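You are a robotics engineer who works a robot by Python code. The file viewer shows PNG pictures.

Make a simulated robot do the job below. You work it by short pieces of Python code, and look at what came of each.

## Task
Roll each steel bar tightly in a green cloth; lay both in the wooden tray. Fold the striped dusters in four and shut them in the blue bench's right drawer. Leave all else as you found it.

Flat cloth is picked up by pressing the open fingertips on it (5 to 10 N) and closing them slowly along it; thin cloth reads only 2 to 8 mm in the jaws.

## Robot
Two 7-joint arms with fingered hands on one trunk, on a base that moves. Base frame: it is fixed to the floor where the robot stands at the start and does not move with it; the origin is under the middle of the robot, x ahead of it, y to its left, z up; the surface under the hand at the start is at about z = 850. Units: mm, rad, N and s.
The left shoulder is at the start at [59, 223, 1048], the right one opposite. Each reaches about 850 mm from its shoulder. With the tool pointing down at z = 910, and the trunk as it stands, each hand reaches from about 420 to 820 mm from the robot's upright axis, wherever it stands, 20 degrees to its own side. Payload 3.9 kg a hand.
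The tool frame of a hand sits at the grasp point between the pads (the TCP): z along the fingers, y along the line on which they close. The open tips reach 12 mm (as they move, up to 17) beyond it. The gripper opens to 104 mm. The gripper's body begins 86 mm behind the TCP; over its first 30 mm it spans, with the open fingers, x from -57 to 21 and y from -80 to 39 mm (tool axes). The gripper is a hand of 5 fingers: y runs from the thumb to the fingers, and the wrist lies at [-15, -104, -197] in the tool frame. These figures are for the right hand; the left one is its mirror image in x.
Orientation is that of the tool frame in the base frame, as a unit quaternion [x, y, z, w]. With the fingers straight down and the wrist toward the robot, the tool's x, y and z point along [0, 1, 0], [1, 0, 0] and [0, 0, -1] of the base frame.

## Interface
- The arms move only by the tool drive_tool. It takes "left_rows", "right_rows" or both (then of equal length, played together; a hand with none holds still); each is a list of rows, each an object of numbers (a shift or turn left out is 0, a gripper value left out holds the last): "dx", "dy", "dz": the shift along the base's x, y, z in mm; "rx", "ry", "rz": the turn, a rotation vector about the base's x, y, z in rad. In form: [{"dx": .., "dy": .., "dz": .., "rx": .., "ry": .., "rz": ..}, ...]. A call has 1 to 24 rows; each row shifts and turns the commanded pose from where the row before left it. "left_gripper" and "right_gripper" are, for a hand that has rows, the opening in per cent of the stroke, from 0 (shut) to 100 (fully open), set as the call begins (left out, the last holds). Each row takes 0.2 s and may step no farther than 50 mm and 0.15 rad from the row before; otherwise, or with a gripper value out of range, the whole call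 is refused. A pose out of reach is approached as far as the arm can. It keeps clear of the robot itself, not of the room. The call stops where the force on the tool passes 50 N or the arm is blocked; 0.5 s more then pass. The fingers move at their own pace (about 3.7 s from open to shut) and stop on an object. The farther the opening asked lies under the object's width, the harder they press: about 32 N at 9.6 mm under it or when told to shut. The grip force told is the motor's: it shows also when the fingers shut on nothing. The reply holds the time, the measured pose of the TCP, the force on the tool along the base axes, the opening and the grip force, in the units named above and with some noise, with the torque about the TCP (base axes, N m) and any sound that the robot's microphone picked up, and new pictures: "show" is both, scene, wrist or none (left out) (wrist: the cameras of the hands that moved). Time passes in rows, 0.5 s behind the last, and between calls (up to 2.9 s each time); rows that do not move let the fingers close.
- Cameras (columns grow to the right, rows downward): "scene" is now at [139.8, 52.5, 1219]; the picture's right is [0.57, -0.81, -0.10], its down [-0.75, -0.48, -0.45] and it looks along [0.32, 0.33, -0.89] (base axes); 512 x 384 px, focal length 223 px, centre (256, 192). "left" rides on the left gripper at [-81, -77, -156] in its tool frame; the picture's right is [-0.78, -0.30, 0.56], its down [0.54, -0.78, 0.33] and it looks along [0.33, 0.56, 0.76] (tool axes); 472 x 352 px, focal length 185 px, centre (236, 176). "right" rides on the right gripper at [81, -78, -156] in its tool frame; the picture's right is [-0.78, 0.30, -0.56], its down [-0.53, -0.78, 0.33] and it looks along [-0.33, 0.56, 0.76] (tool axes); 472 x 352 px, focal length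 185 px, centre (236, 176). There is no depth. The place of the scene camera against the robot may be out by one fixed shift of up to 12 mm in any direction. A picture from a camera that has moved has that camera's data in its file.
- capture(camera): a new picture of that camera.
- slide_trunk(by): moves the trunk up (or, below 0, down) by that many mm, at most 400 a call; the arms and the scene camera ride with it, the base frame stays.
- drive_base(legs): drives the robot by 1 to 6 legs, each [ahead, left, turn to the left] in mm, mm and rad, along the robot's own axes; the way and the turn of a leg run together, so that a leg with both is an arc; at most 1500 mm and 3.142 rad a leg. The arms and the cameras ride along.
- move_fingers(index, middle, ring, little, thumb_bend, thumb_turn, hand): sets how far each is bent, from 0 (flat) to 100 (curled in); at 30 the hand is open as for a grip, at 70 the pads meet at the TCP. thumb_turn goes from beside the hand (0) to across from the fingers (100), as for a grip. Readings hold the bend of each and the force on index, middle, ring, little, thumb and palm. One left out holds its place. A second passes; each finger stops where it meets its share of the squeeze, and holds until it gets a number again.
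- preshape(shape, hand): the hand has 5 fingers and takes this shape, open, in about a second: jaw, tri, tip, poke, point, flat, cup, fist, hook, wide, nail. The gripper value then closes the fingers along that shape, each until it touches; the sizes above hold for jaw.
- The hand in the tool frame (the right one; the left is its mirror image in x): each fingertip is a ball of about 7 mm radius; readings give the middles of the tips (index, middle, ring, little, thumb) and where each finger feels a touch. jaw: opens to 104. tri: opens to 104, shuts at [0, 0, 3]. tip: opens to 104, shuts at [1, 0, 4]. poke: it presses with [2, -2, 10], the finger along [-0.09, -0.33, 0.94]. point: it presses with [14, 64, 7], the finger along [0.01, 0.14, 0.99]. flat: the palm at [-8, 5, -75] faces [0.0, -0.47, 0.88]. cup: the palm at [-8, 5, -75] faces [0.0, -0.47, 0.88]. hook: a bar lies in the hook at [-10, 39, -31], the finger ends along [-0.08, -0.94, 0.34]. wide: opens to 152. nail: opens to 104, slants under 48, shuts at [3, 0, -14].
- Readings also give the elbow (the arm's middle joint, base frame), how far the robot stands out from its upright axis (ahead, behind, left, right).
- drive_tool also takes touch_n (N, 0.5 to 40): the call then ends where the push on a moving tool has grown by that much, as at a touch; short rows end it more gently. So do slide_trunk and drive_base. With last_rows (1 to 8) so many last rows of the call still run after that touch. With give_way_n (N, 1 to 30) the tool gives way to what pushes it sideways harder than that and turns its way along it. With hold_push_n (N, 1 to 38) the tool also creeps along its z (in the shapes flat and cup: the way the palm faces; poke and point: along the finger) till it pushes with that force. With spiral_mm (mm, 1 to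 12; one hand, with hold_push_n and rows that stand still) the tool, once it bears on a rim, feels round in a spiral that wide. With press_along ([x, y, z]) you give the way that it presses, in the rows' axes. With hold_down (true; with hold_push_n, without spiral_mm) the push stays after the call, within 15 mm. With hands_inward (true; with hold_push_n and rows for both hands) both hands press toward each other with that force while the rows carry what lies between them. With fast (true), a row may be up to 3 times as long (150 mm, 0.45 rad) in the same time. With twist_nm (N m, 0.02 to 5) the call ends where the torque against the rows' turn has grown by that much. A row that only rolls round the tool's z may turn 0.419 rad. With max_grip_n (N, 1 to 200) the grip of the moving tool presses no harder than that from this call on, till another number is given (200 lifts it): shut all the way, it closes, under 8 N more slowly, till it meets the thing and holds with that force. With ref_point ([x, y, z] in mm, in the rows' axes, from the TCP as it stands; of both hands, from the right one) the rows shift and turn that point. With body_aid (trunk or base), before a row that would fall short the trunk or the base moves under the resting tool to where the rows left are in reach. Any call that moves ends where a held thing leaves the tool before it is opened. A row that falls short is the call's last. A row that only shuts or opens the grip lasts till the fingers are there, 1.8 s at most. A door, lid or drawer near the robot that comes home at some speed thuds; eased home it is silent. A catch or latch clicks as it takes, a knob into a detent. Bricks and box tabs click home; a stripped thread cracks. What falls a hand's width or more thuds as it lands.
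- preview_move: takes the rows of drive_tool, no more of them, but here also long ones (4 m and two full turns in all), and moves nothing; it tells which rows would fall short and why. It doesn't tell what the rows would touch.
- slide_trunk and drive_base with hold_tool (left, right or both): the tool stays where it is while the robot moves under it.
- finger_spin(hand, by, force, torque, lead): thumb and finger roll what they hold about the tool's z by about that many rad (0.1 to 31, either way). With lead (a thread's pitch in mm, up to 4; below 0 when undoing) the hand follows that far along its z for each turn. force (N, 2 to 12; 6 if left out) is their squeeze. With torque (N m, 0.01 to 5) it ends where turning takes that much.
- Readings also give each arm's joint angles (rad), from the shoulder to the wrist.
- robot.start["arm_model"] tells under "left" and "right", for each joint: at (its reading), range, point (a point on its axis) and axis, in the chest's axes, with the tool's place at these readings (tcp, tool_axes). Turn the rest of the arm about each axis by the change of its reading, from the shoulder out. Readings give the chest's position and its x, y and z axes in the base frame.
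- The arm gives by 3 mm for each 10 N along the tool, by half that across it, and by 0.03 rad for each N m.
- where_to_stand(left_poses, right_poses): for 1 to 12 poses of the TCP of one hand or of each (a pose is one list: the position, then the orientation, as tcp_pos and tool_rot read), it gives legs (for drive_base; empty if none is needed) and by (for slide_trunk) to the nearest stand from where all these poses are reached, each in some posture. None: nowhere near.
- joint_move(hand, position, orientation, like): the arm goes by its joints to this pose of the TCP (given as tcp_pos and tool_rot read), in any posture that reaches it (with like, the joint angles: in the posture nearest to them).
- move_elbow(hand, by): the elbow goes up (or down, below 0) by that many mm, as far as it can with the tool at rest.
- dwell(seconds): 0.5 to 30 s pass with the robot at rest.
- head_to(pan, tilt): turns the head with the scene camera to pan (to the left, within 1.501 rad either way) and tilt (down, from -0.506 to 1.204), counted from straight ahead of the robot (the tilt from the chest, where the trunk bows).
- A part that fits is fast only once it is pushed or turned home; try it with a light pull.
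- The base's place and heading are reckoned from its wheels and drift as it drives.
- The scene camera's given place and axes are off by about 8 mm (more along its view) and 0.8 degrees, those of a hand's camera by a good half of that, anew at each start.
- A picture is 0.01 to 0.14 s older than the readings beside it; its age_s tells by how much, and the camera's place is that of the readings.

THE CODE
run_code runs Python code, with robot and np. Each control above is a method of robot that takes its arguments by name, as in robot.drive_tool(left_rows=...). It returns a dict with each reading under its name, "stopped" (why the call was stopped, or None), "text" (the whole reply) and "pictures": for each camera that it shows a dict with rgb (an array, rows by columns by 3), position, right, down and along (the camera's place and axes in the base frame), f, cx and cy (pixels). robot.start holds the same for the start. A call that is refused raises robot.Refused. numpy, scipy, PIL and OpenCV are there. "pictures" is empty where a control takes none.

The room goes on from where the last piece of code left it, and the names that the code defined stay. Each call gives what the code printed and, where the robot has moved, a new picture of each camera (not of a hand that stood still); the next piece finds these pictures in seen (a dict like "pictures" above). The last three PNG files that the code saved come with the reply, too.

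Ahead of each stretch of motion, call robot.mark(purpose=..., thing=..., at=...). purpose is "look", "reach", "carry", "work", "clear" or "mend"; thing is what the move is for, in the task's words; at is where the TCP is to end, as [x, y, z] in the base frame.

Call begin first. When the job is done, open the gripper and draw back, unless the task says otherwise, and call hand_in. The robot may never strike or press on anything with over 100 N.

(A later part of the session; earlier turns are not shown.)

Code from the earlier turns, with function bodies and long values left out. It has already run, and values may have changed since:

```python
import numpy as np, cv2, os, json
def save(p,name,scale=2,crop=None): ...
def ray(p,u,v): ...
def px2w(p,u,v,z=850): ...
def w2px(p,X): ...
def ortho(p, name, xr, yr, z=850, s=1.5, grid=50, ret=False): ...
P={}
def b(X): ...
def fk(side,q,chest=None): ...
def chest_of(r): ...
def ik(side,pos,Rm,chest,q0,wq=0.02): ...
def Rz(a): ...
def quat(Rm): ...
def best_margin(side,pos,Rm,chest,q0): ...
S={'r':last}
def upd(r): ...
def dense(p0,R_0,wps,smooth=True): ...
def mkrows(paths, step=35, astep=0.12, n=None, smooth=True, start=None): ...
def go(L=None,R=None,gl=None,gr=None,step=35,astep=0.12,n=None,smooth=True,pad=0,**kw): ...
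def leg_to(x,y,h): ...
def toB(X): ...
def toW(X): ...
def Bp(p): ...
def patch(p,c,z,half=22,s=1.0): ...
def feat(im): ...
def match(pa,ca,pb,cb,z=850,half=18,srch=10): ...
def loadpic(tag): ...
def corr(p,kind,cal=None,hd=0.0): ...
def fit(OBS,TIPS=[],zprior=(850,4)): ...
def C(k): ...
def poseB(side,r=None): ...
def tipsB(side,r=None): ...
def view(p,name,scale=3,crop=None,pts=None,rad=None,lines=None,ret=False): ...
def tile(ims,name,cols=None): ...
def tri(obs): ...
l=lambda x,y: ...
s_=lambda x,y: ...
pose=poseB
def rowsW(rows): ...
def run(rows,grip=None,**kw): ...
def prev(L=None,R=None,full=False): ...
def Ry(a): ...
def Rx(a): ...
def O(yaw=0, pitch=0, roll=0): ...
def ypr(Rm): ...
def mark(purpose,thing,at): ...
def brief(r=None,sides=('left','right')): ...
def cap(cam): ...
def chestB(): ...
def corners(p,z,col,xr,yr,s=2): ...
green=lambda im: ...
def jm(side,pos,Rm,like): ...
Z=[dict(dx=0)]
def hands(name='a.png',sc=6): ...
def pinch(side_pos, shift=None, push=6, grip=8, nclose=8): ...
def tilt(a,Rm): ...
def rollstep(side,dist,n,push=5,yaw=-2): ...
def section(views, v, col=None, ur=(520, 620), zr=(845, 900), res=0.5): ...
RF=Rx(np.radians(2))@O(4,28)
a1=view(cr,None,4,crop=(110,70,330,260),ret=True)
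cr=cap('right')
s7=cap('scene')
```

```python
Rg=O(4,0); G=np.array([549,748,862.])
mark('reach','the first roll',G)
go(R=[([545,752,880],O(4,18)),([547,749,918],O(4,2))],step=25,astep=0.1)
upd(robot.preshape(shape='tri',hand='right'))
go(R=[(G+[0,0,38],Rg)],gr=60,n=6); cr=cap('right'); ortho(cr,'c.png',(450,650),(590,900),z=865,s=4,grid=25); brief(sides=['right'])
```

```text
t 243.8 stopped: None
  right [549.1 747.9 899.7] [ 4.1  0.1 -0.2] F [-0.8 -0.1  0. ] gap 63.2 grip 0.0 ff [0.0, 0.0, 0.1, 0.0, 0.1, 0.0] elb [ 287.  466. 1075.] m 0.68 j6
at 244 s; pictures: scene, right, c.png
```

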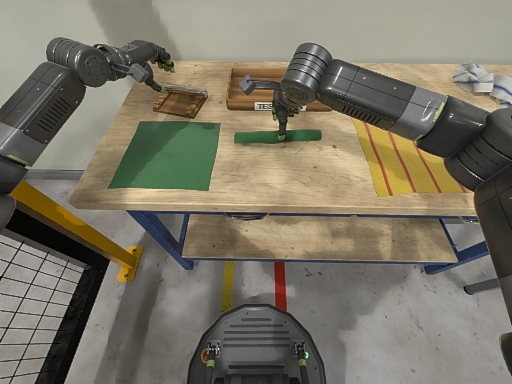

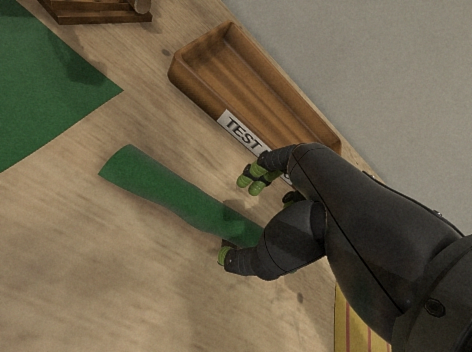

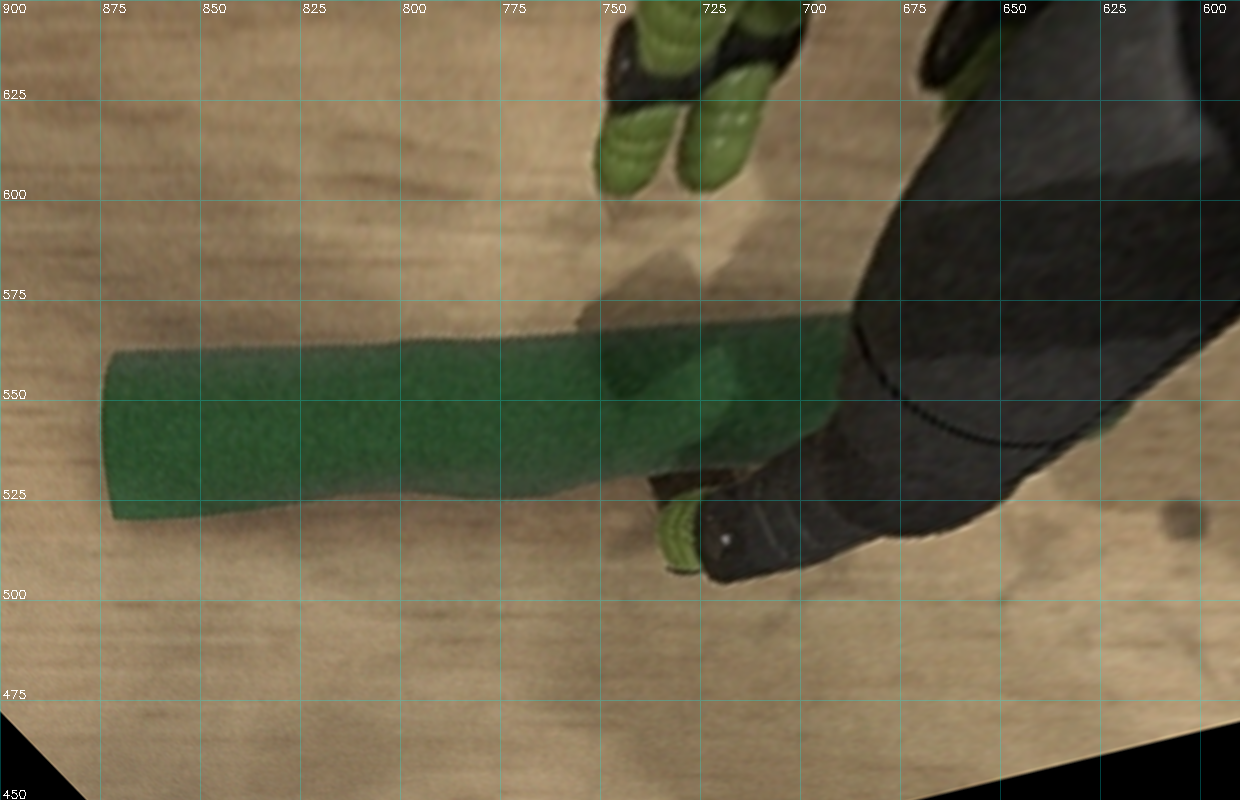

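```python
G=np.array([551,748,862.])
go(R=[(G,O(3.5))],step=12); 
run({'right':Z*9},{'right':0},max_grip_n=14); brief(sides=['right']); print(S['r']['right_fingertips'])
mark('carry','the first roll',[742,737,870])
run({'right':[dict(dz=2.5)]*6+Z*2}); brief(sides=['right']); print(S['r']['right_fingertips'],S['r']['right_torque'])
cr=cap('right'); s7=cap('scene'); view(cr,'a.png',3); view(s7,'b.png',8,crop=(200,80,360,180))
```

```text
t 248.9 stopped: None
  right [550.9 747.5 862.7] [ 3.6 -0.5  0.3] F [-4.3  0.   0.6] gap 16.0 grip 13.7 ff [0.1, 1.0, 0.0, 0.1, 0.0, 0.0] elb [ 285.  468. 1059.] m 0.74 j6
[[9.1, 14.9, 5.5], [-8.4, 15.9, 4.9], [-25.1, -4.4, -65.4], [-36.6, -4.6, -71.1], [-1.2, -23.7, 3.3]]
t 251.2 stopped: None
  right [551.1 747.9 877.7] [ 3.6 -0.5  0.3] F [-0.5  0.  -5.7] gap 15.0 grip 13.7 ff [0.0, 0.1, 0.1, 0.0, 0.0, 0.0] elb [ 286.  467. 1065.] m 0.72 j6
[[9.1, 14.9, 5.5], [-9.1, 15.6, 5.8], [-25.6, -5.9, -63.8], [-35.9, -5.4, -68.9], [-1.2, -23.7, 3.3]] [0.04, -0.1, -0.01]
at 251 s; pictures: scene, right, a.png, b.png
```

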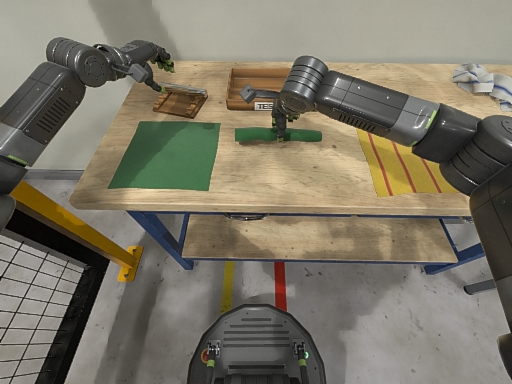

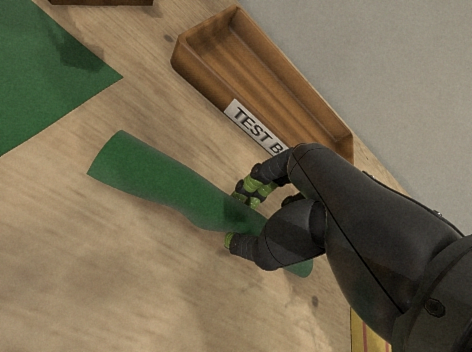

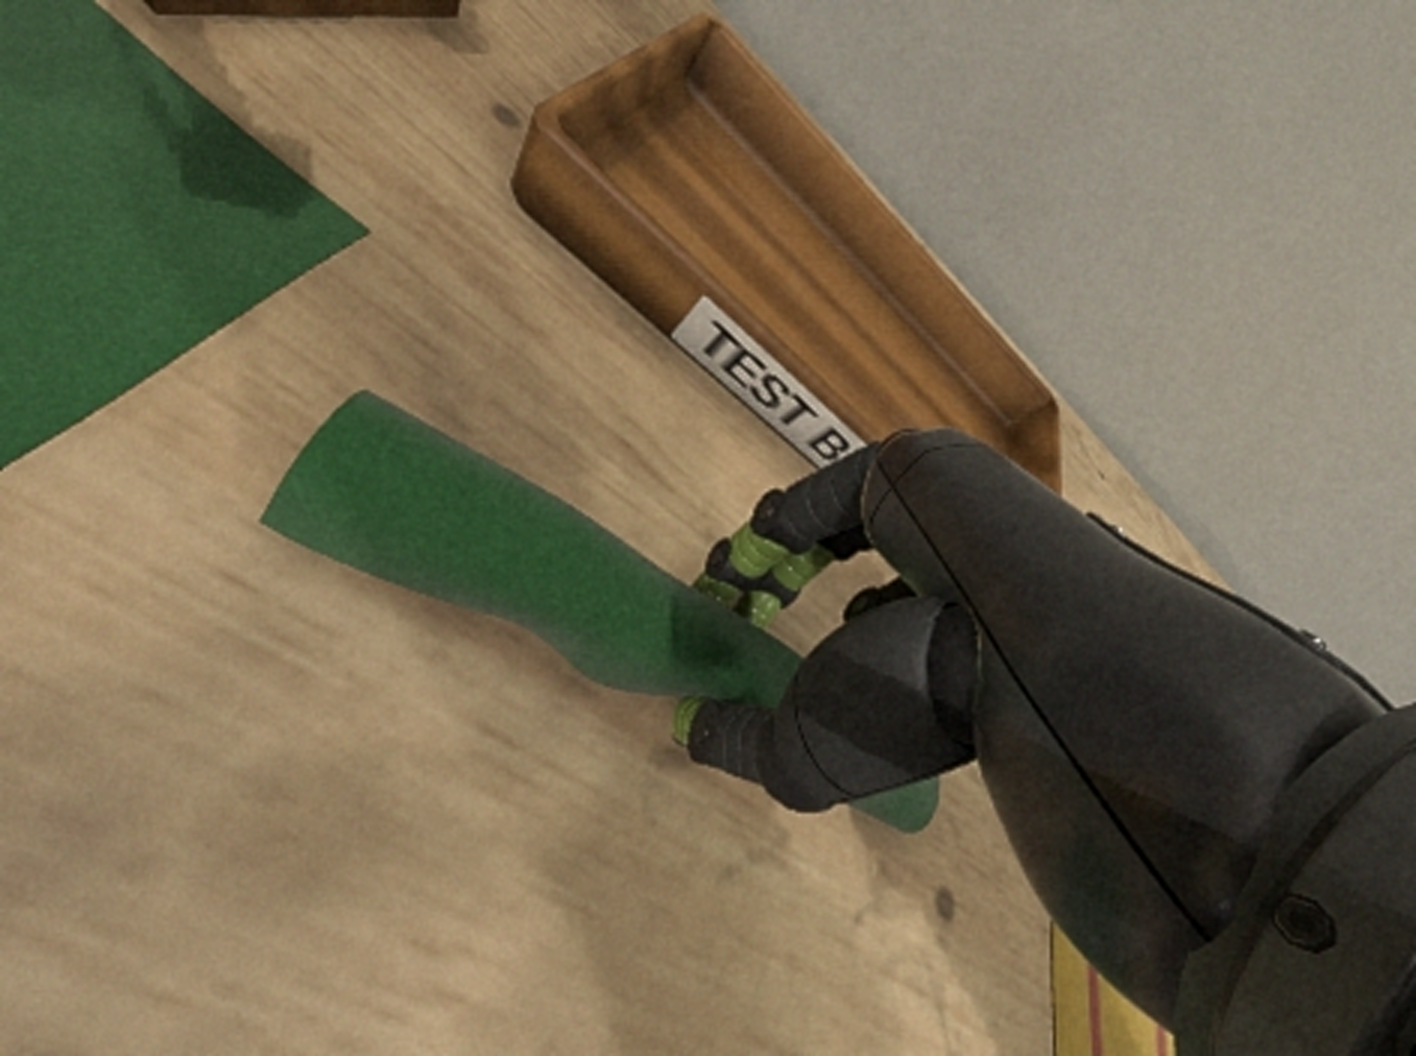

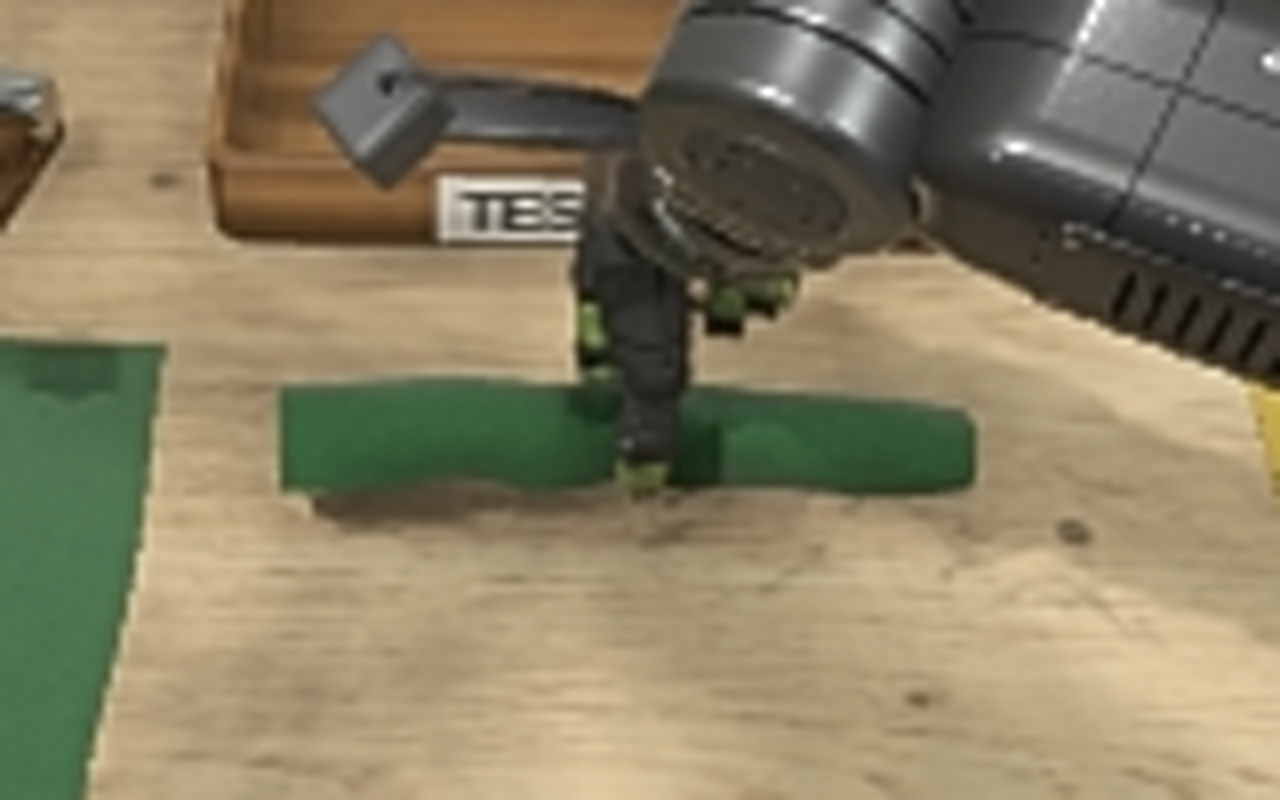

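```python
go(R=[([553,746,900],O(3)),([575,742,925],O(2))],step=14); brief(sides=['right']); print(S['r']['right_torque'])
P['s8']=robot.capture(camera='scene')['pictures']['scene']; s8=cap('scene')
if not S['r']['stopped']:
    r=upd(robot.drive_base(legs=[[100,0,0]])); brief(); print(toB([*r['robot x, y, heading'][:2],0]),r['robot x, y, heading'][2])
cl=cap('left'); cr=cap('right'); s7=cap('scene'); ortho(s7,'a.png',(330,960),(540,1230),z=850,s=2); ortho(s8,'b.png',(330,960),(540,1230),z=850,s=2); view(cr,'c.png',3)
```

```text
t 252.7 stopped: None
  right [575.3 741.8 924.3] [ 1.7  0.1 -0.3] F [-0.6  0.3 -6.3] gap 14.6 grip 14.3 ff [0.1, 0.0, 0.0, 0.0, 0.2, 0.0] elb [ 293.  479. 1088.] m 0.67 j6
[0.05, -0.12, -0.04]
t 255.6 stopped: None
  left [ 761.3 1060.6  965.7] [-19.7  28.1  -0. ] F [-0.3 -0.4 -0.6] gap 45.6 grip 0.0 ff [0.1, 0.0, 0.0, 0.0, 0.0, 0.1] elb [ 311. 1236. 1024.] m 1.13 j2
  right [675.6 742.6 925. ] [ 1.5  0.1 -0.5] F [-1.3 -0.1 -5.2] gap 14.6 grip 14.2 ff [0.3, 0.0, 0.0, 0.0, 0.1, 0.1] elb [ 394.  481. 1088.] m 0.66 j6
[ 41.70862981 803.66791662   0.        ] 0.24
at 256 s; pictures: scene, right, left, a.png, b.png, c.png
```

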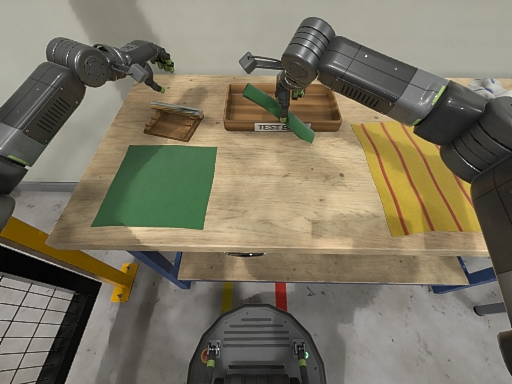

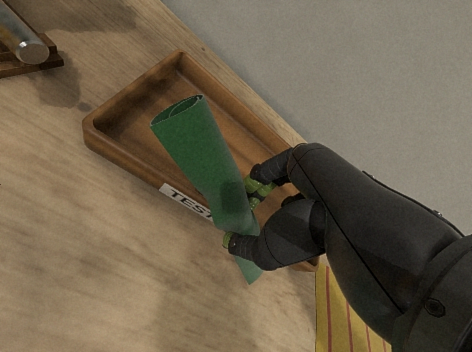

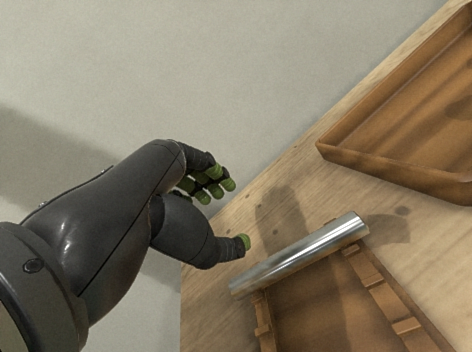

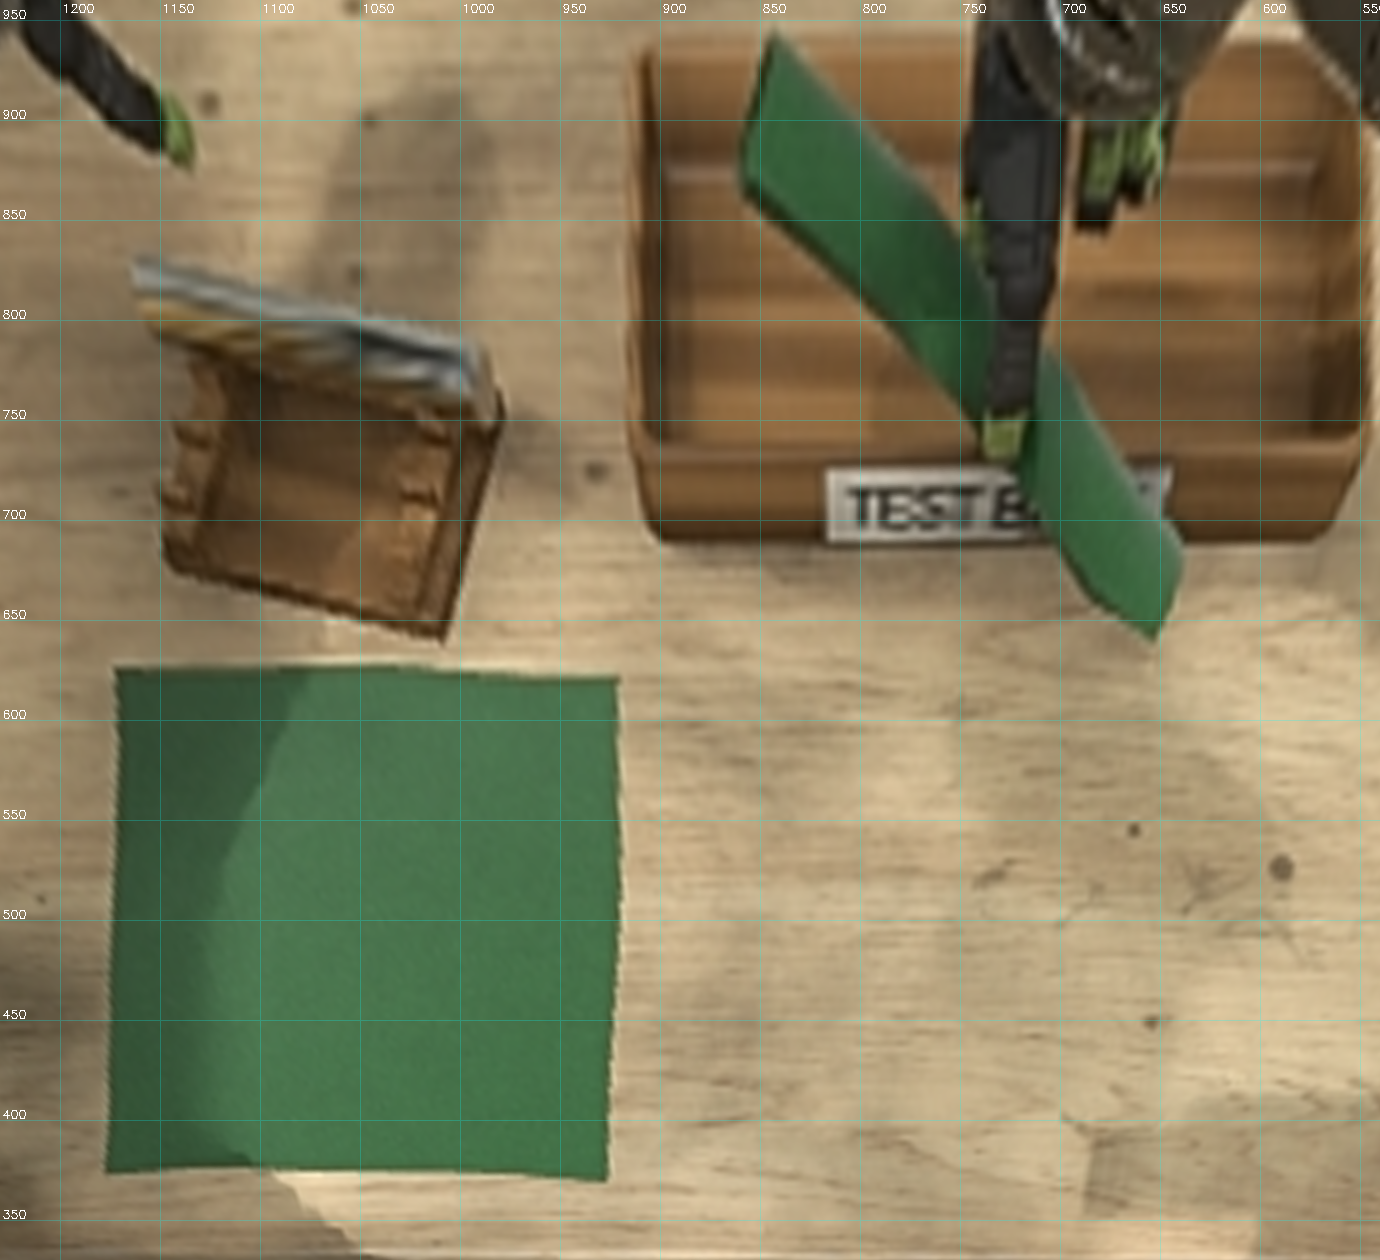

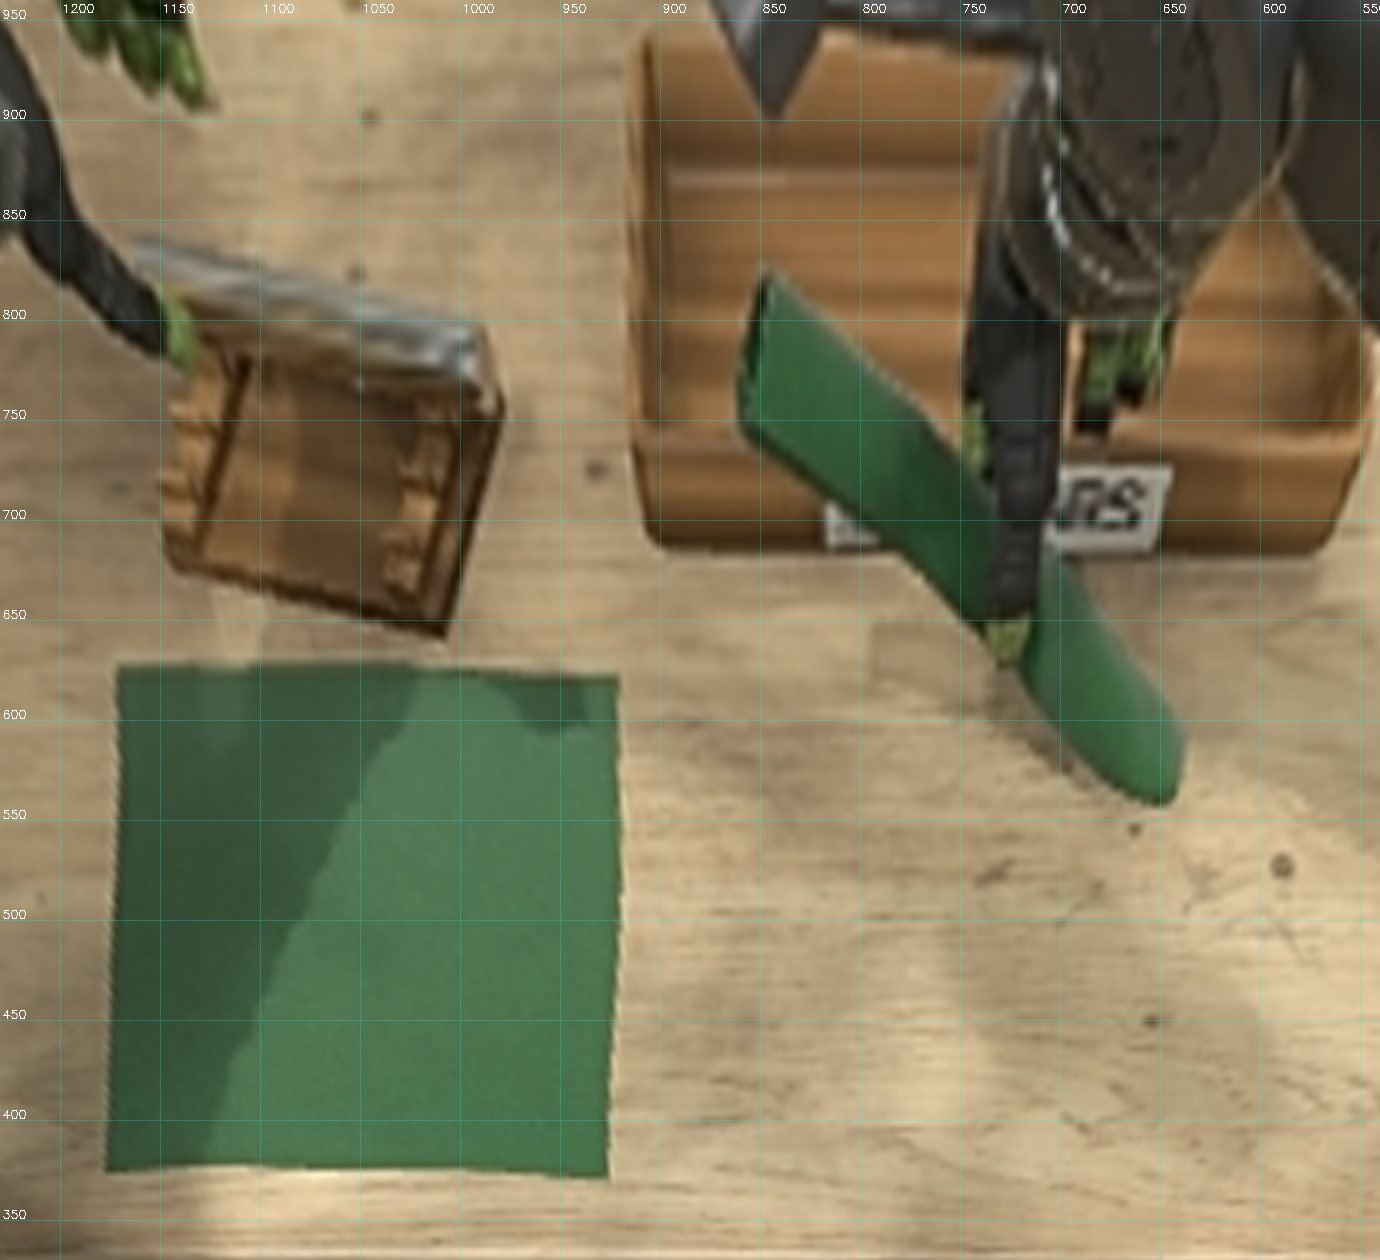

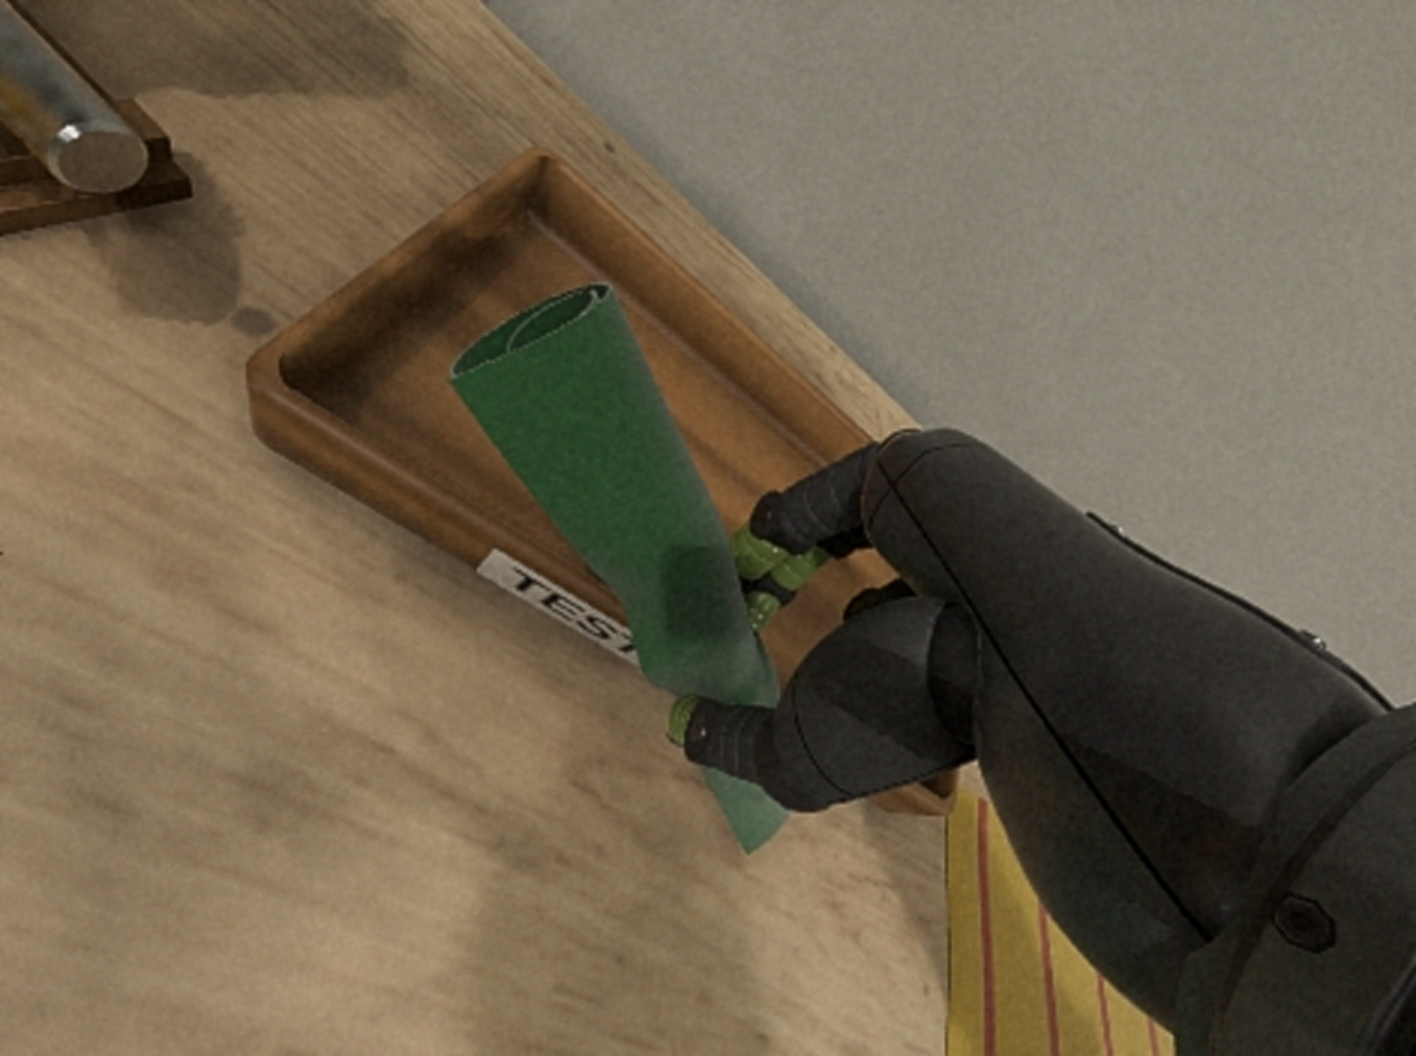

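```python
mark('mend','the first roll',[618,738,863])
go(R=[([630,741,925],O(1.5)),([619,740,905],O(1.5)),([618,739,870],O(1.5))],step=9); brief(sides=['right'])
go(R=[([618,739,862.5],O(1.5))],step=3); brief(sides=['right']); print(S['r']['right_fingertips'])
cr=cap('right'); s7=cap('scene'); view(cr,'a.png',3); ortho(s7,'b.png',(520,720),(580,900),z=865,s=4,grid=25)
```

```text
t 258.9 stopped: None
  right [617.9 739.1 869.3] [ 1.5 -0.3 -0.1] F [-0.6  0.5 -3.6] gap 15.0 grip 14.0 ff [0.0, 0.1, 0.1, 0.0, 0.2, 0.0] elb [ 378.  449. 1057.] m 0.64 j6
t 260.0 stopped: None
  right [618.4 739.2 864. ] [1.5 0.3 0.2] F [-1.7 -0.1 -0.7] gap 15.0 grip 14.5 ff [0.1, 0.0, 0.1, 0.0, 0.2, 0.1] elb [ 376.  448. 1053.] m 0.66 j6
[[10.0, 14.3, 4.4], [-7.1, 15.2, 5.0], [-25.2, -4.0, -65.0], [-37.5, -5.8, -69.8], [0.3, -24.1, 4.1]]
at 261 s; pictures: scene, right, a.png, b.png
```

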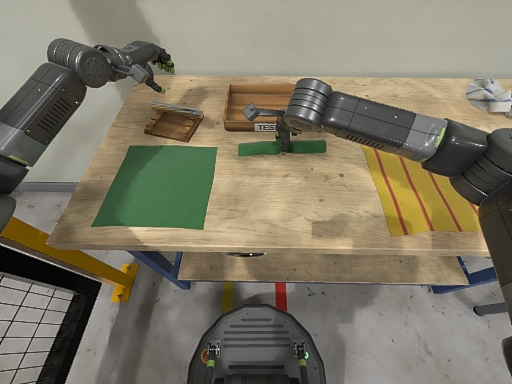

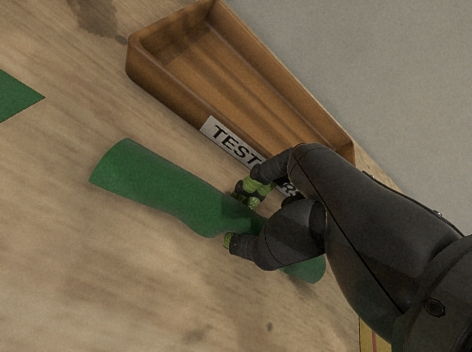

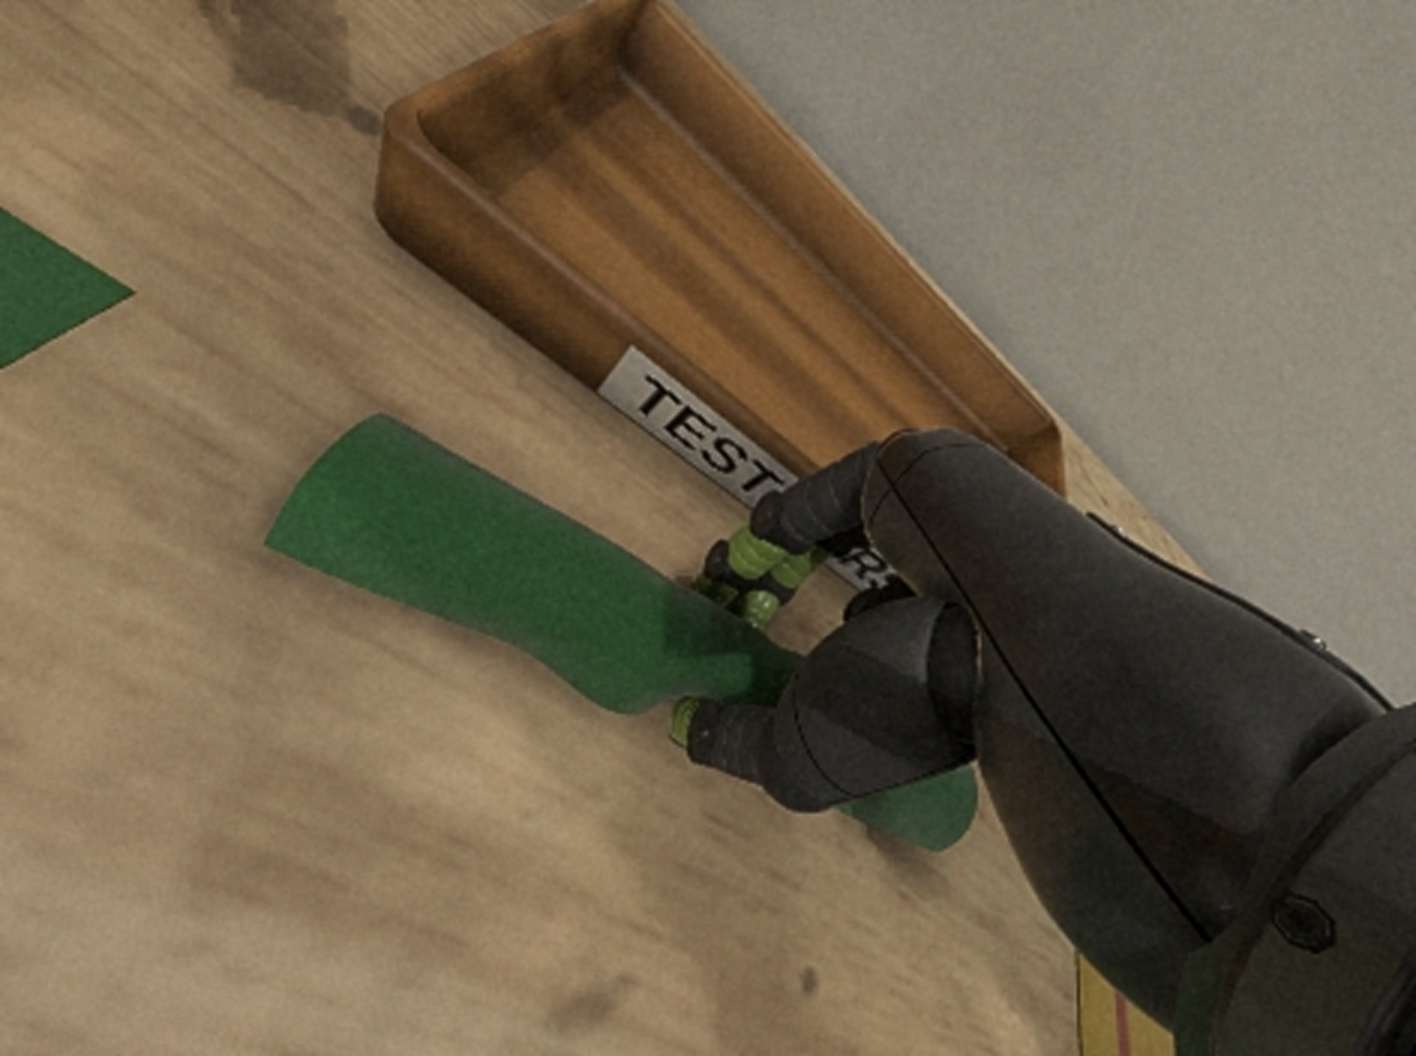

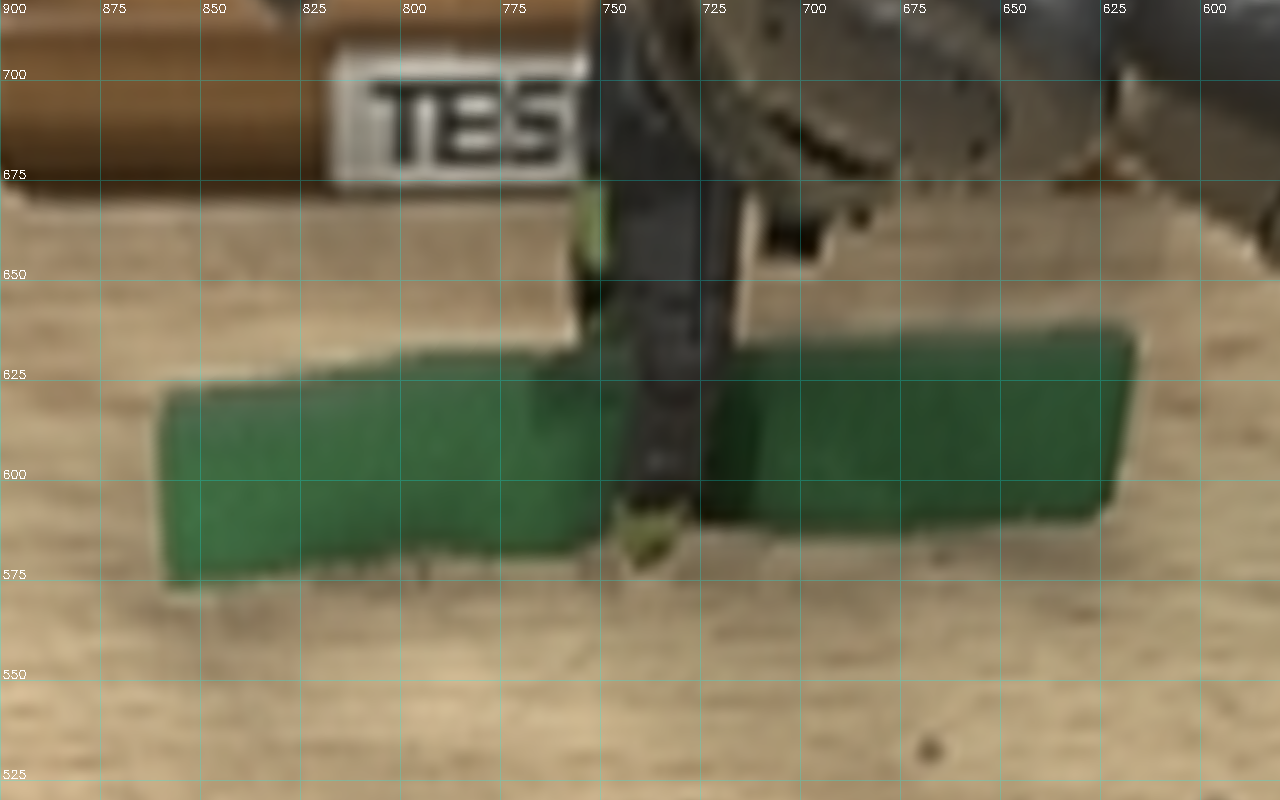

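```python
brief()
ps=cap('scene'); pr=cap('right'); pl=cap('left')
view(ps,'s.png',2); view(pr,'r.png',2)
ortho(ps,'o.png',(480,900),(520,960),z=870,s=2,grid=50)
```

```text
t 260.0 stopped: None
  left [ 761.3 1060.6  965.5] [-19.7  28.1  -0. ] F [-0.2 -0.3 -0.6] gap 45.6 grip 0.0 ff [0.0, 0.1, 0.1, 0.0, 0.0, 0.1] elb [ 311. 1236. 1024.] m 1.13 j2
  right [618.4 739.2 864. ] [1.5 0.3 0.2] F [-1.7 -0.1 -0.7] gap 15.0 grip 14.5 ff [0.1, 0.0, 0.1, 0.0, 0.2, 0.1] elb [ 376.  448. 1053.] m 0.66 j6
at 265 s; pictures: s.png, r.png, o.png
```

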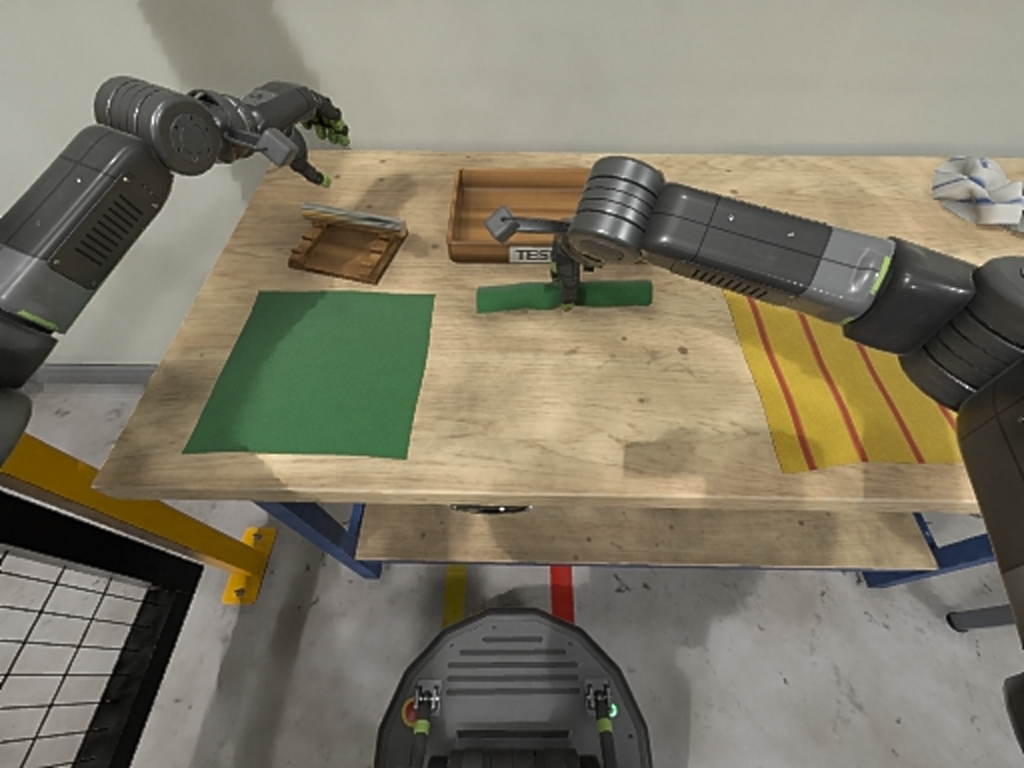

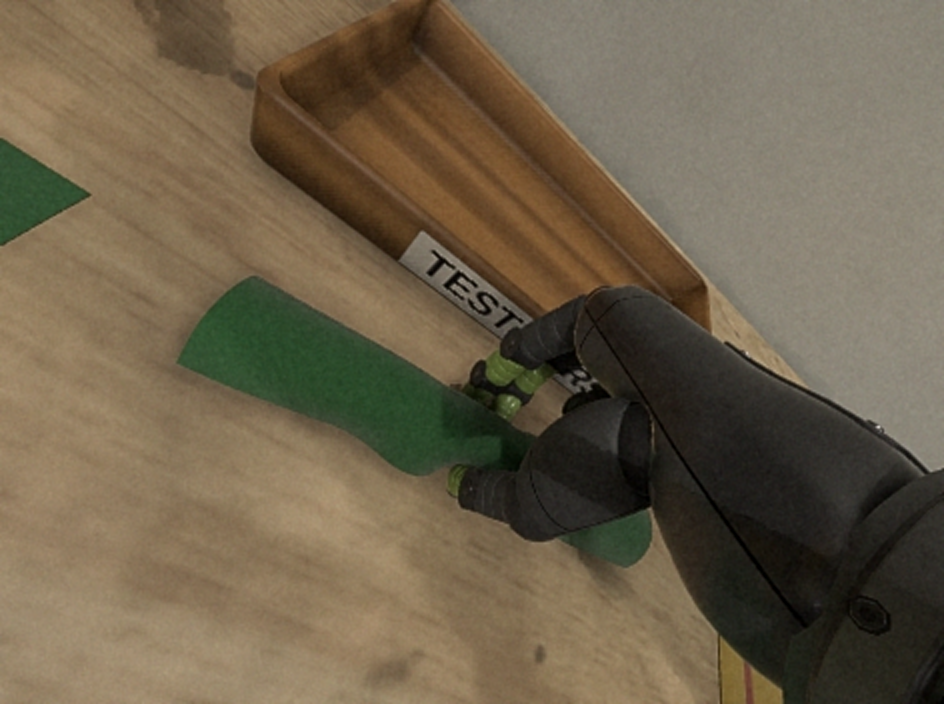

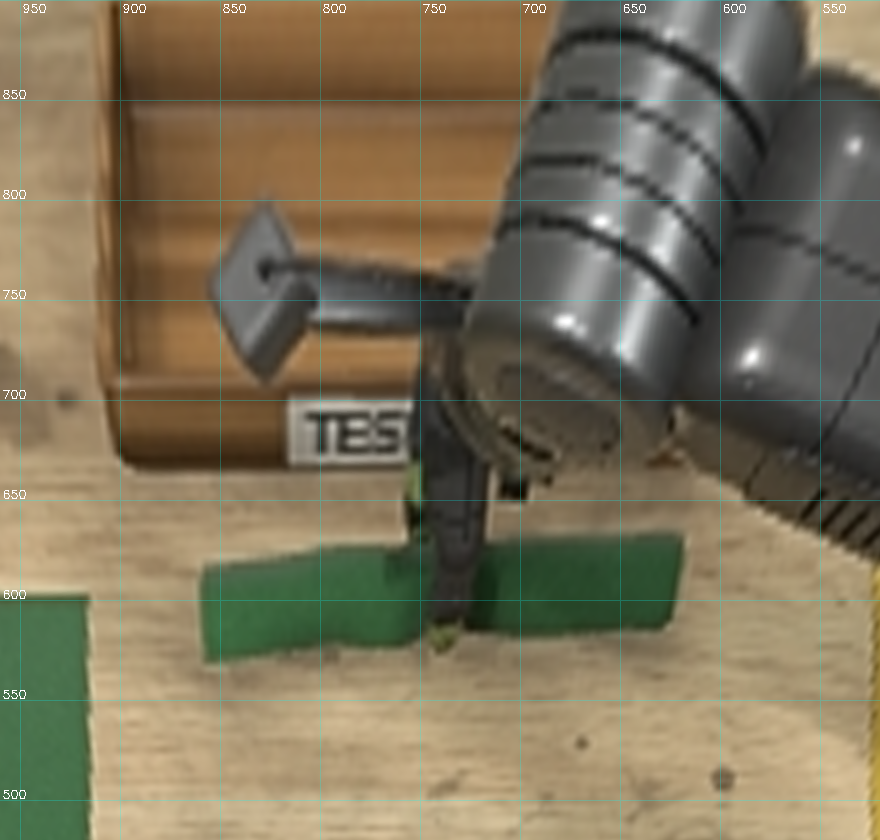

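```python
r=S['r']
for k,v in r.items():
    if k not in('text','pictures'): print(k,v)
print(tipsB('right').round(1))
a=view(pr,None,5,crop=(170,140,340,290),pts=tipsB('right'),rad=7,ret=True)
b=view(ps,None,8,crop=(228,120,338,170),pts=tipsB('right'),rad=7,ret=True)
c=view(pl,None,2,ret=True)
tile([a,b,c],'t.png',2)
```

```text
stopped None
t 260.0
left_tcp_pos [515.1, 1199.6, 965.5]
left_tool_rot [0.728, 0.641, 0.16, 0.182]
left_wrist_force [-0.1, -0.3, -0.6]
left_torque [-0.01, -0.09, 0.06]
left_finger_gap 45.6
left_grip_force 0.0
left_shape jaw
left_bend [52.0, 52.0, 52.0, 52.0, 53.0, 100.0]
left_finger forces [0.0, 0.1, 0.1, 0.0, 0.0, 0.1]
left_fingertips [[-6.3, 30.1, 4.5], [11.3, 30.4, 4.3], [26.9, 29.5, 0.1], [42.9, 33.3, -11.5], [-0.3, -30.8, 2.9]]
left_joint angles [1.267, 0.726, -0.932, 1.293, 1.087, -0.691, 0.093]
left_elbow [38.0, 1274.0, 1024.0]
right_tcp_pos [444.7, 855.0, 864.0]
right_tool_rot [0.616, 0.788, 0.003, 0.0]
right_wrist_force [-1.6, -0.5, -0.7]
right_torque [-0.07, -0.08, -0.03]
right_finger_gap 15.0
right_grip_force 14.5
right_shape tri
right_bend [62.0, 63.0, 100.0, 100.0, 60.0, 100.0]
right_finger forces [0.1, 0.0, 0.1, 0.0, 0.2, 0.1]
right_fingertips [[10.0, 14.3, 4.4], [-7.1, 15.2, 5.0], [-25.2, -4.0, -65.0], [-37.5, -5.8, -69.8], [0.3, -24.1, 4.1]]
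right_joint angles [1.457, 0.489, -1.447, 1.665, 0.789, -1.351, 1.206]
right_elbow [271.0, 519.0, 1053.0]
right joints allow a turn about the tool's z of [2.094, -2.269]
trunk travel left (down, up) [-230.0, 161.0]
robot x, y, heading [-132.3, 793.8, 0.24]
stands out [770.0, 400.0, 510.0, 420.0]
chest position [-132.9, 793.3, 1115.1]
chest axes [[0.9685, 0.2296, -0.096], [-0.2307, 0.973, -0.0007], [0.0932, 0.0229, 0.9954]]
head pan, tilt [0.0, 0.899]
[[632.4 749.6 859.7]
 [633.8 732.5 859. ]
 [614.7 713.7 928.9]
 [613.2 701.3 933.6]
 [594.3 738.9 859.8]]
at 265 s; pictures: t.png
```

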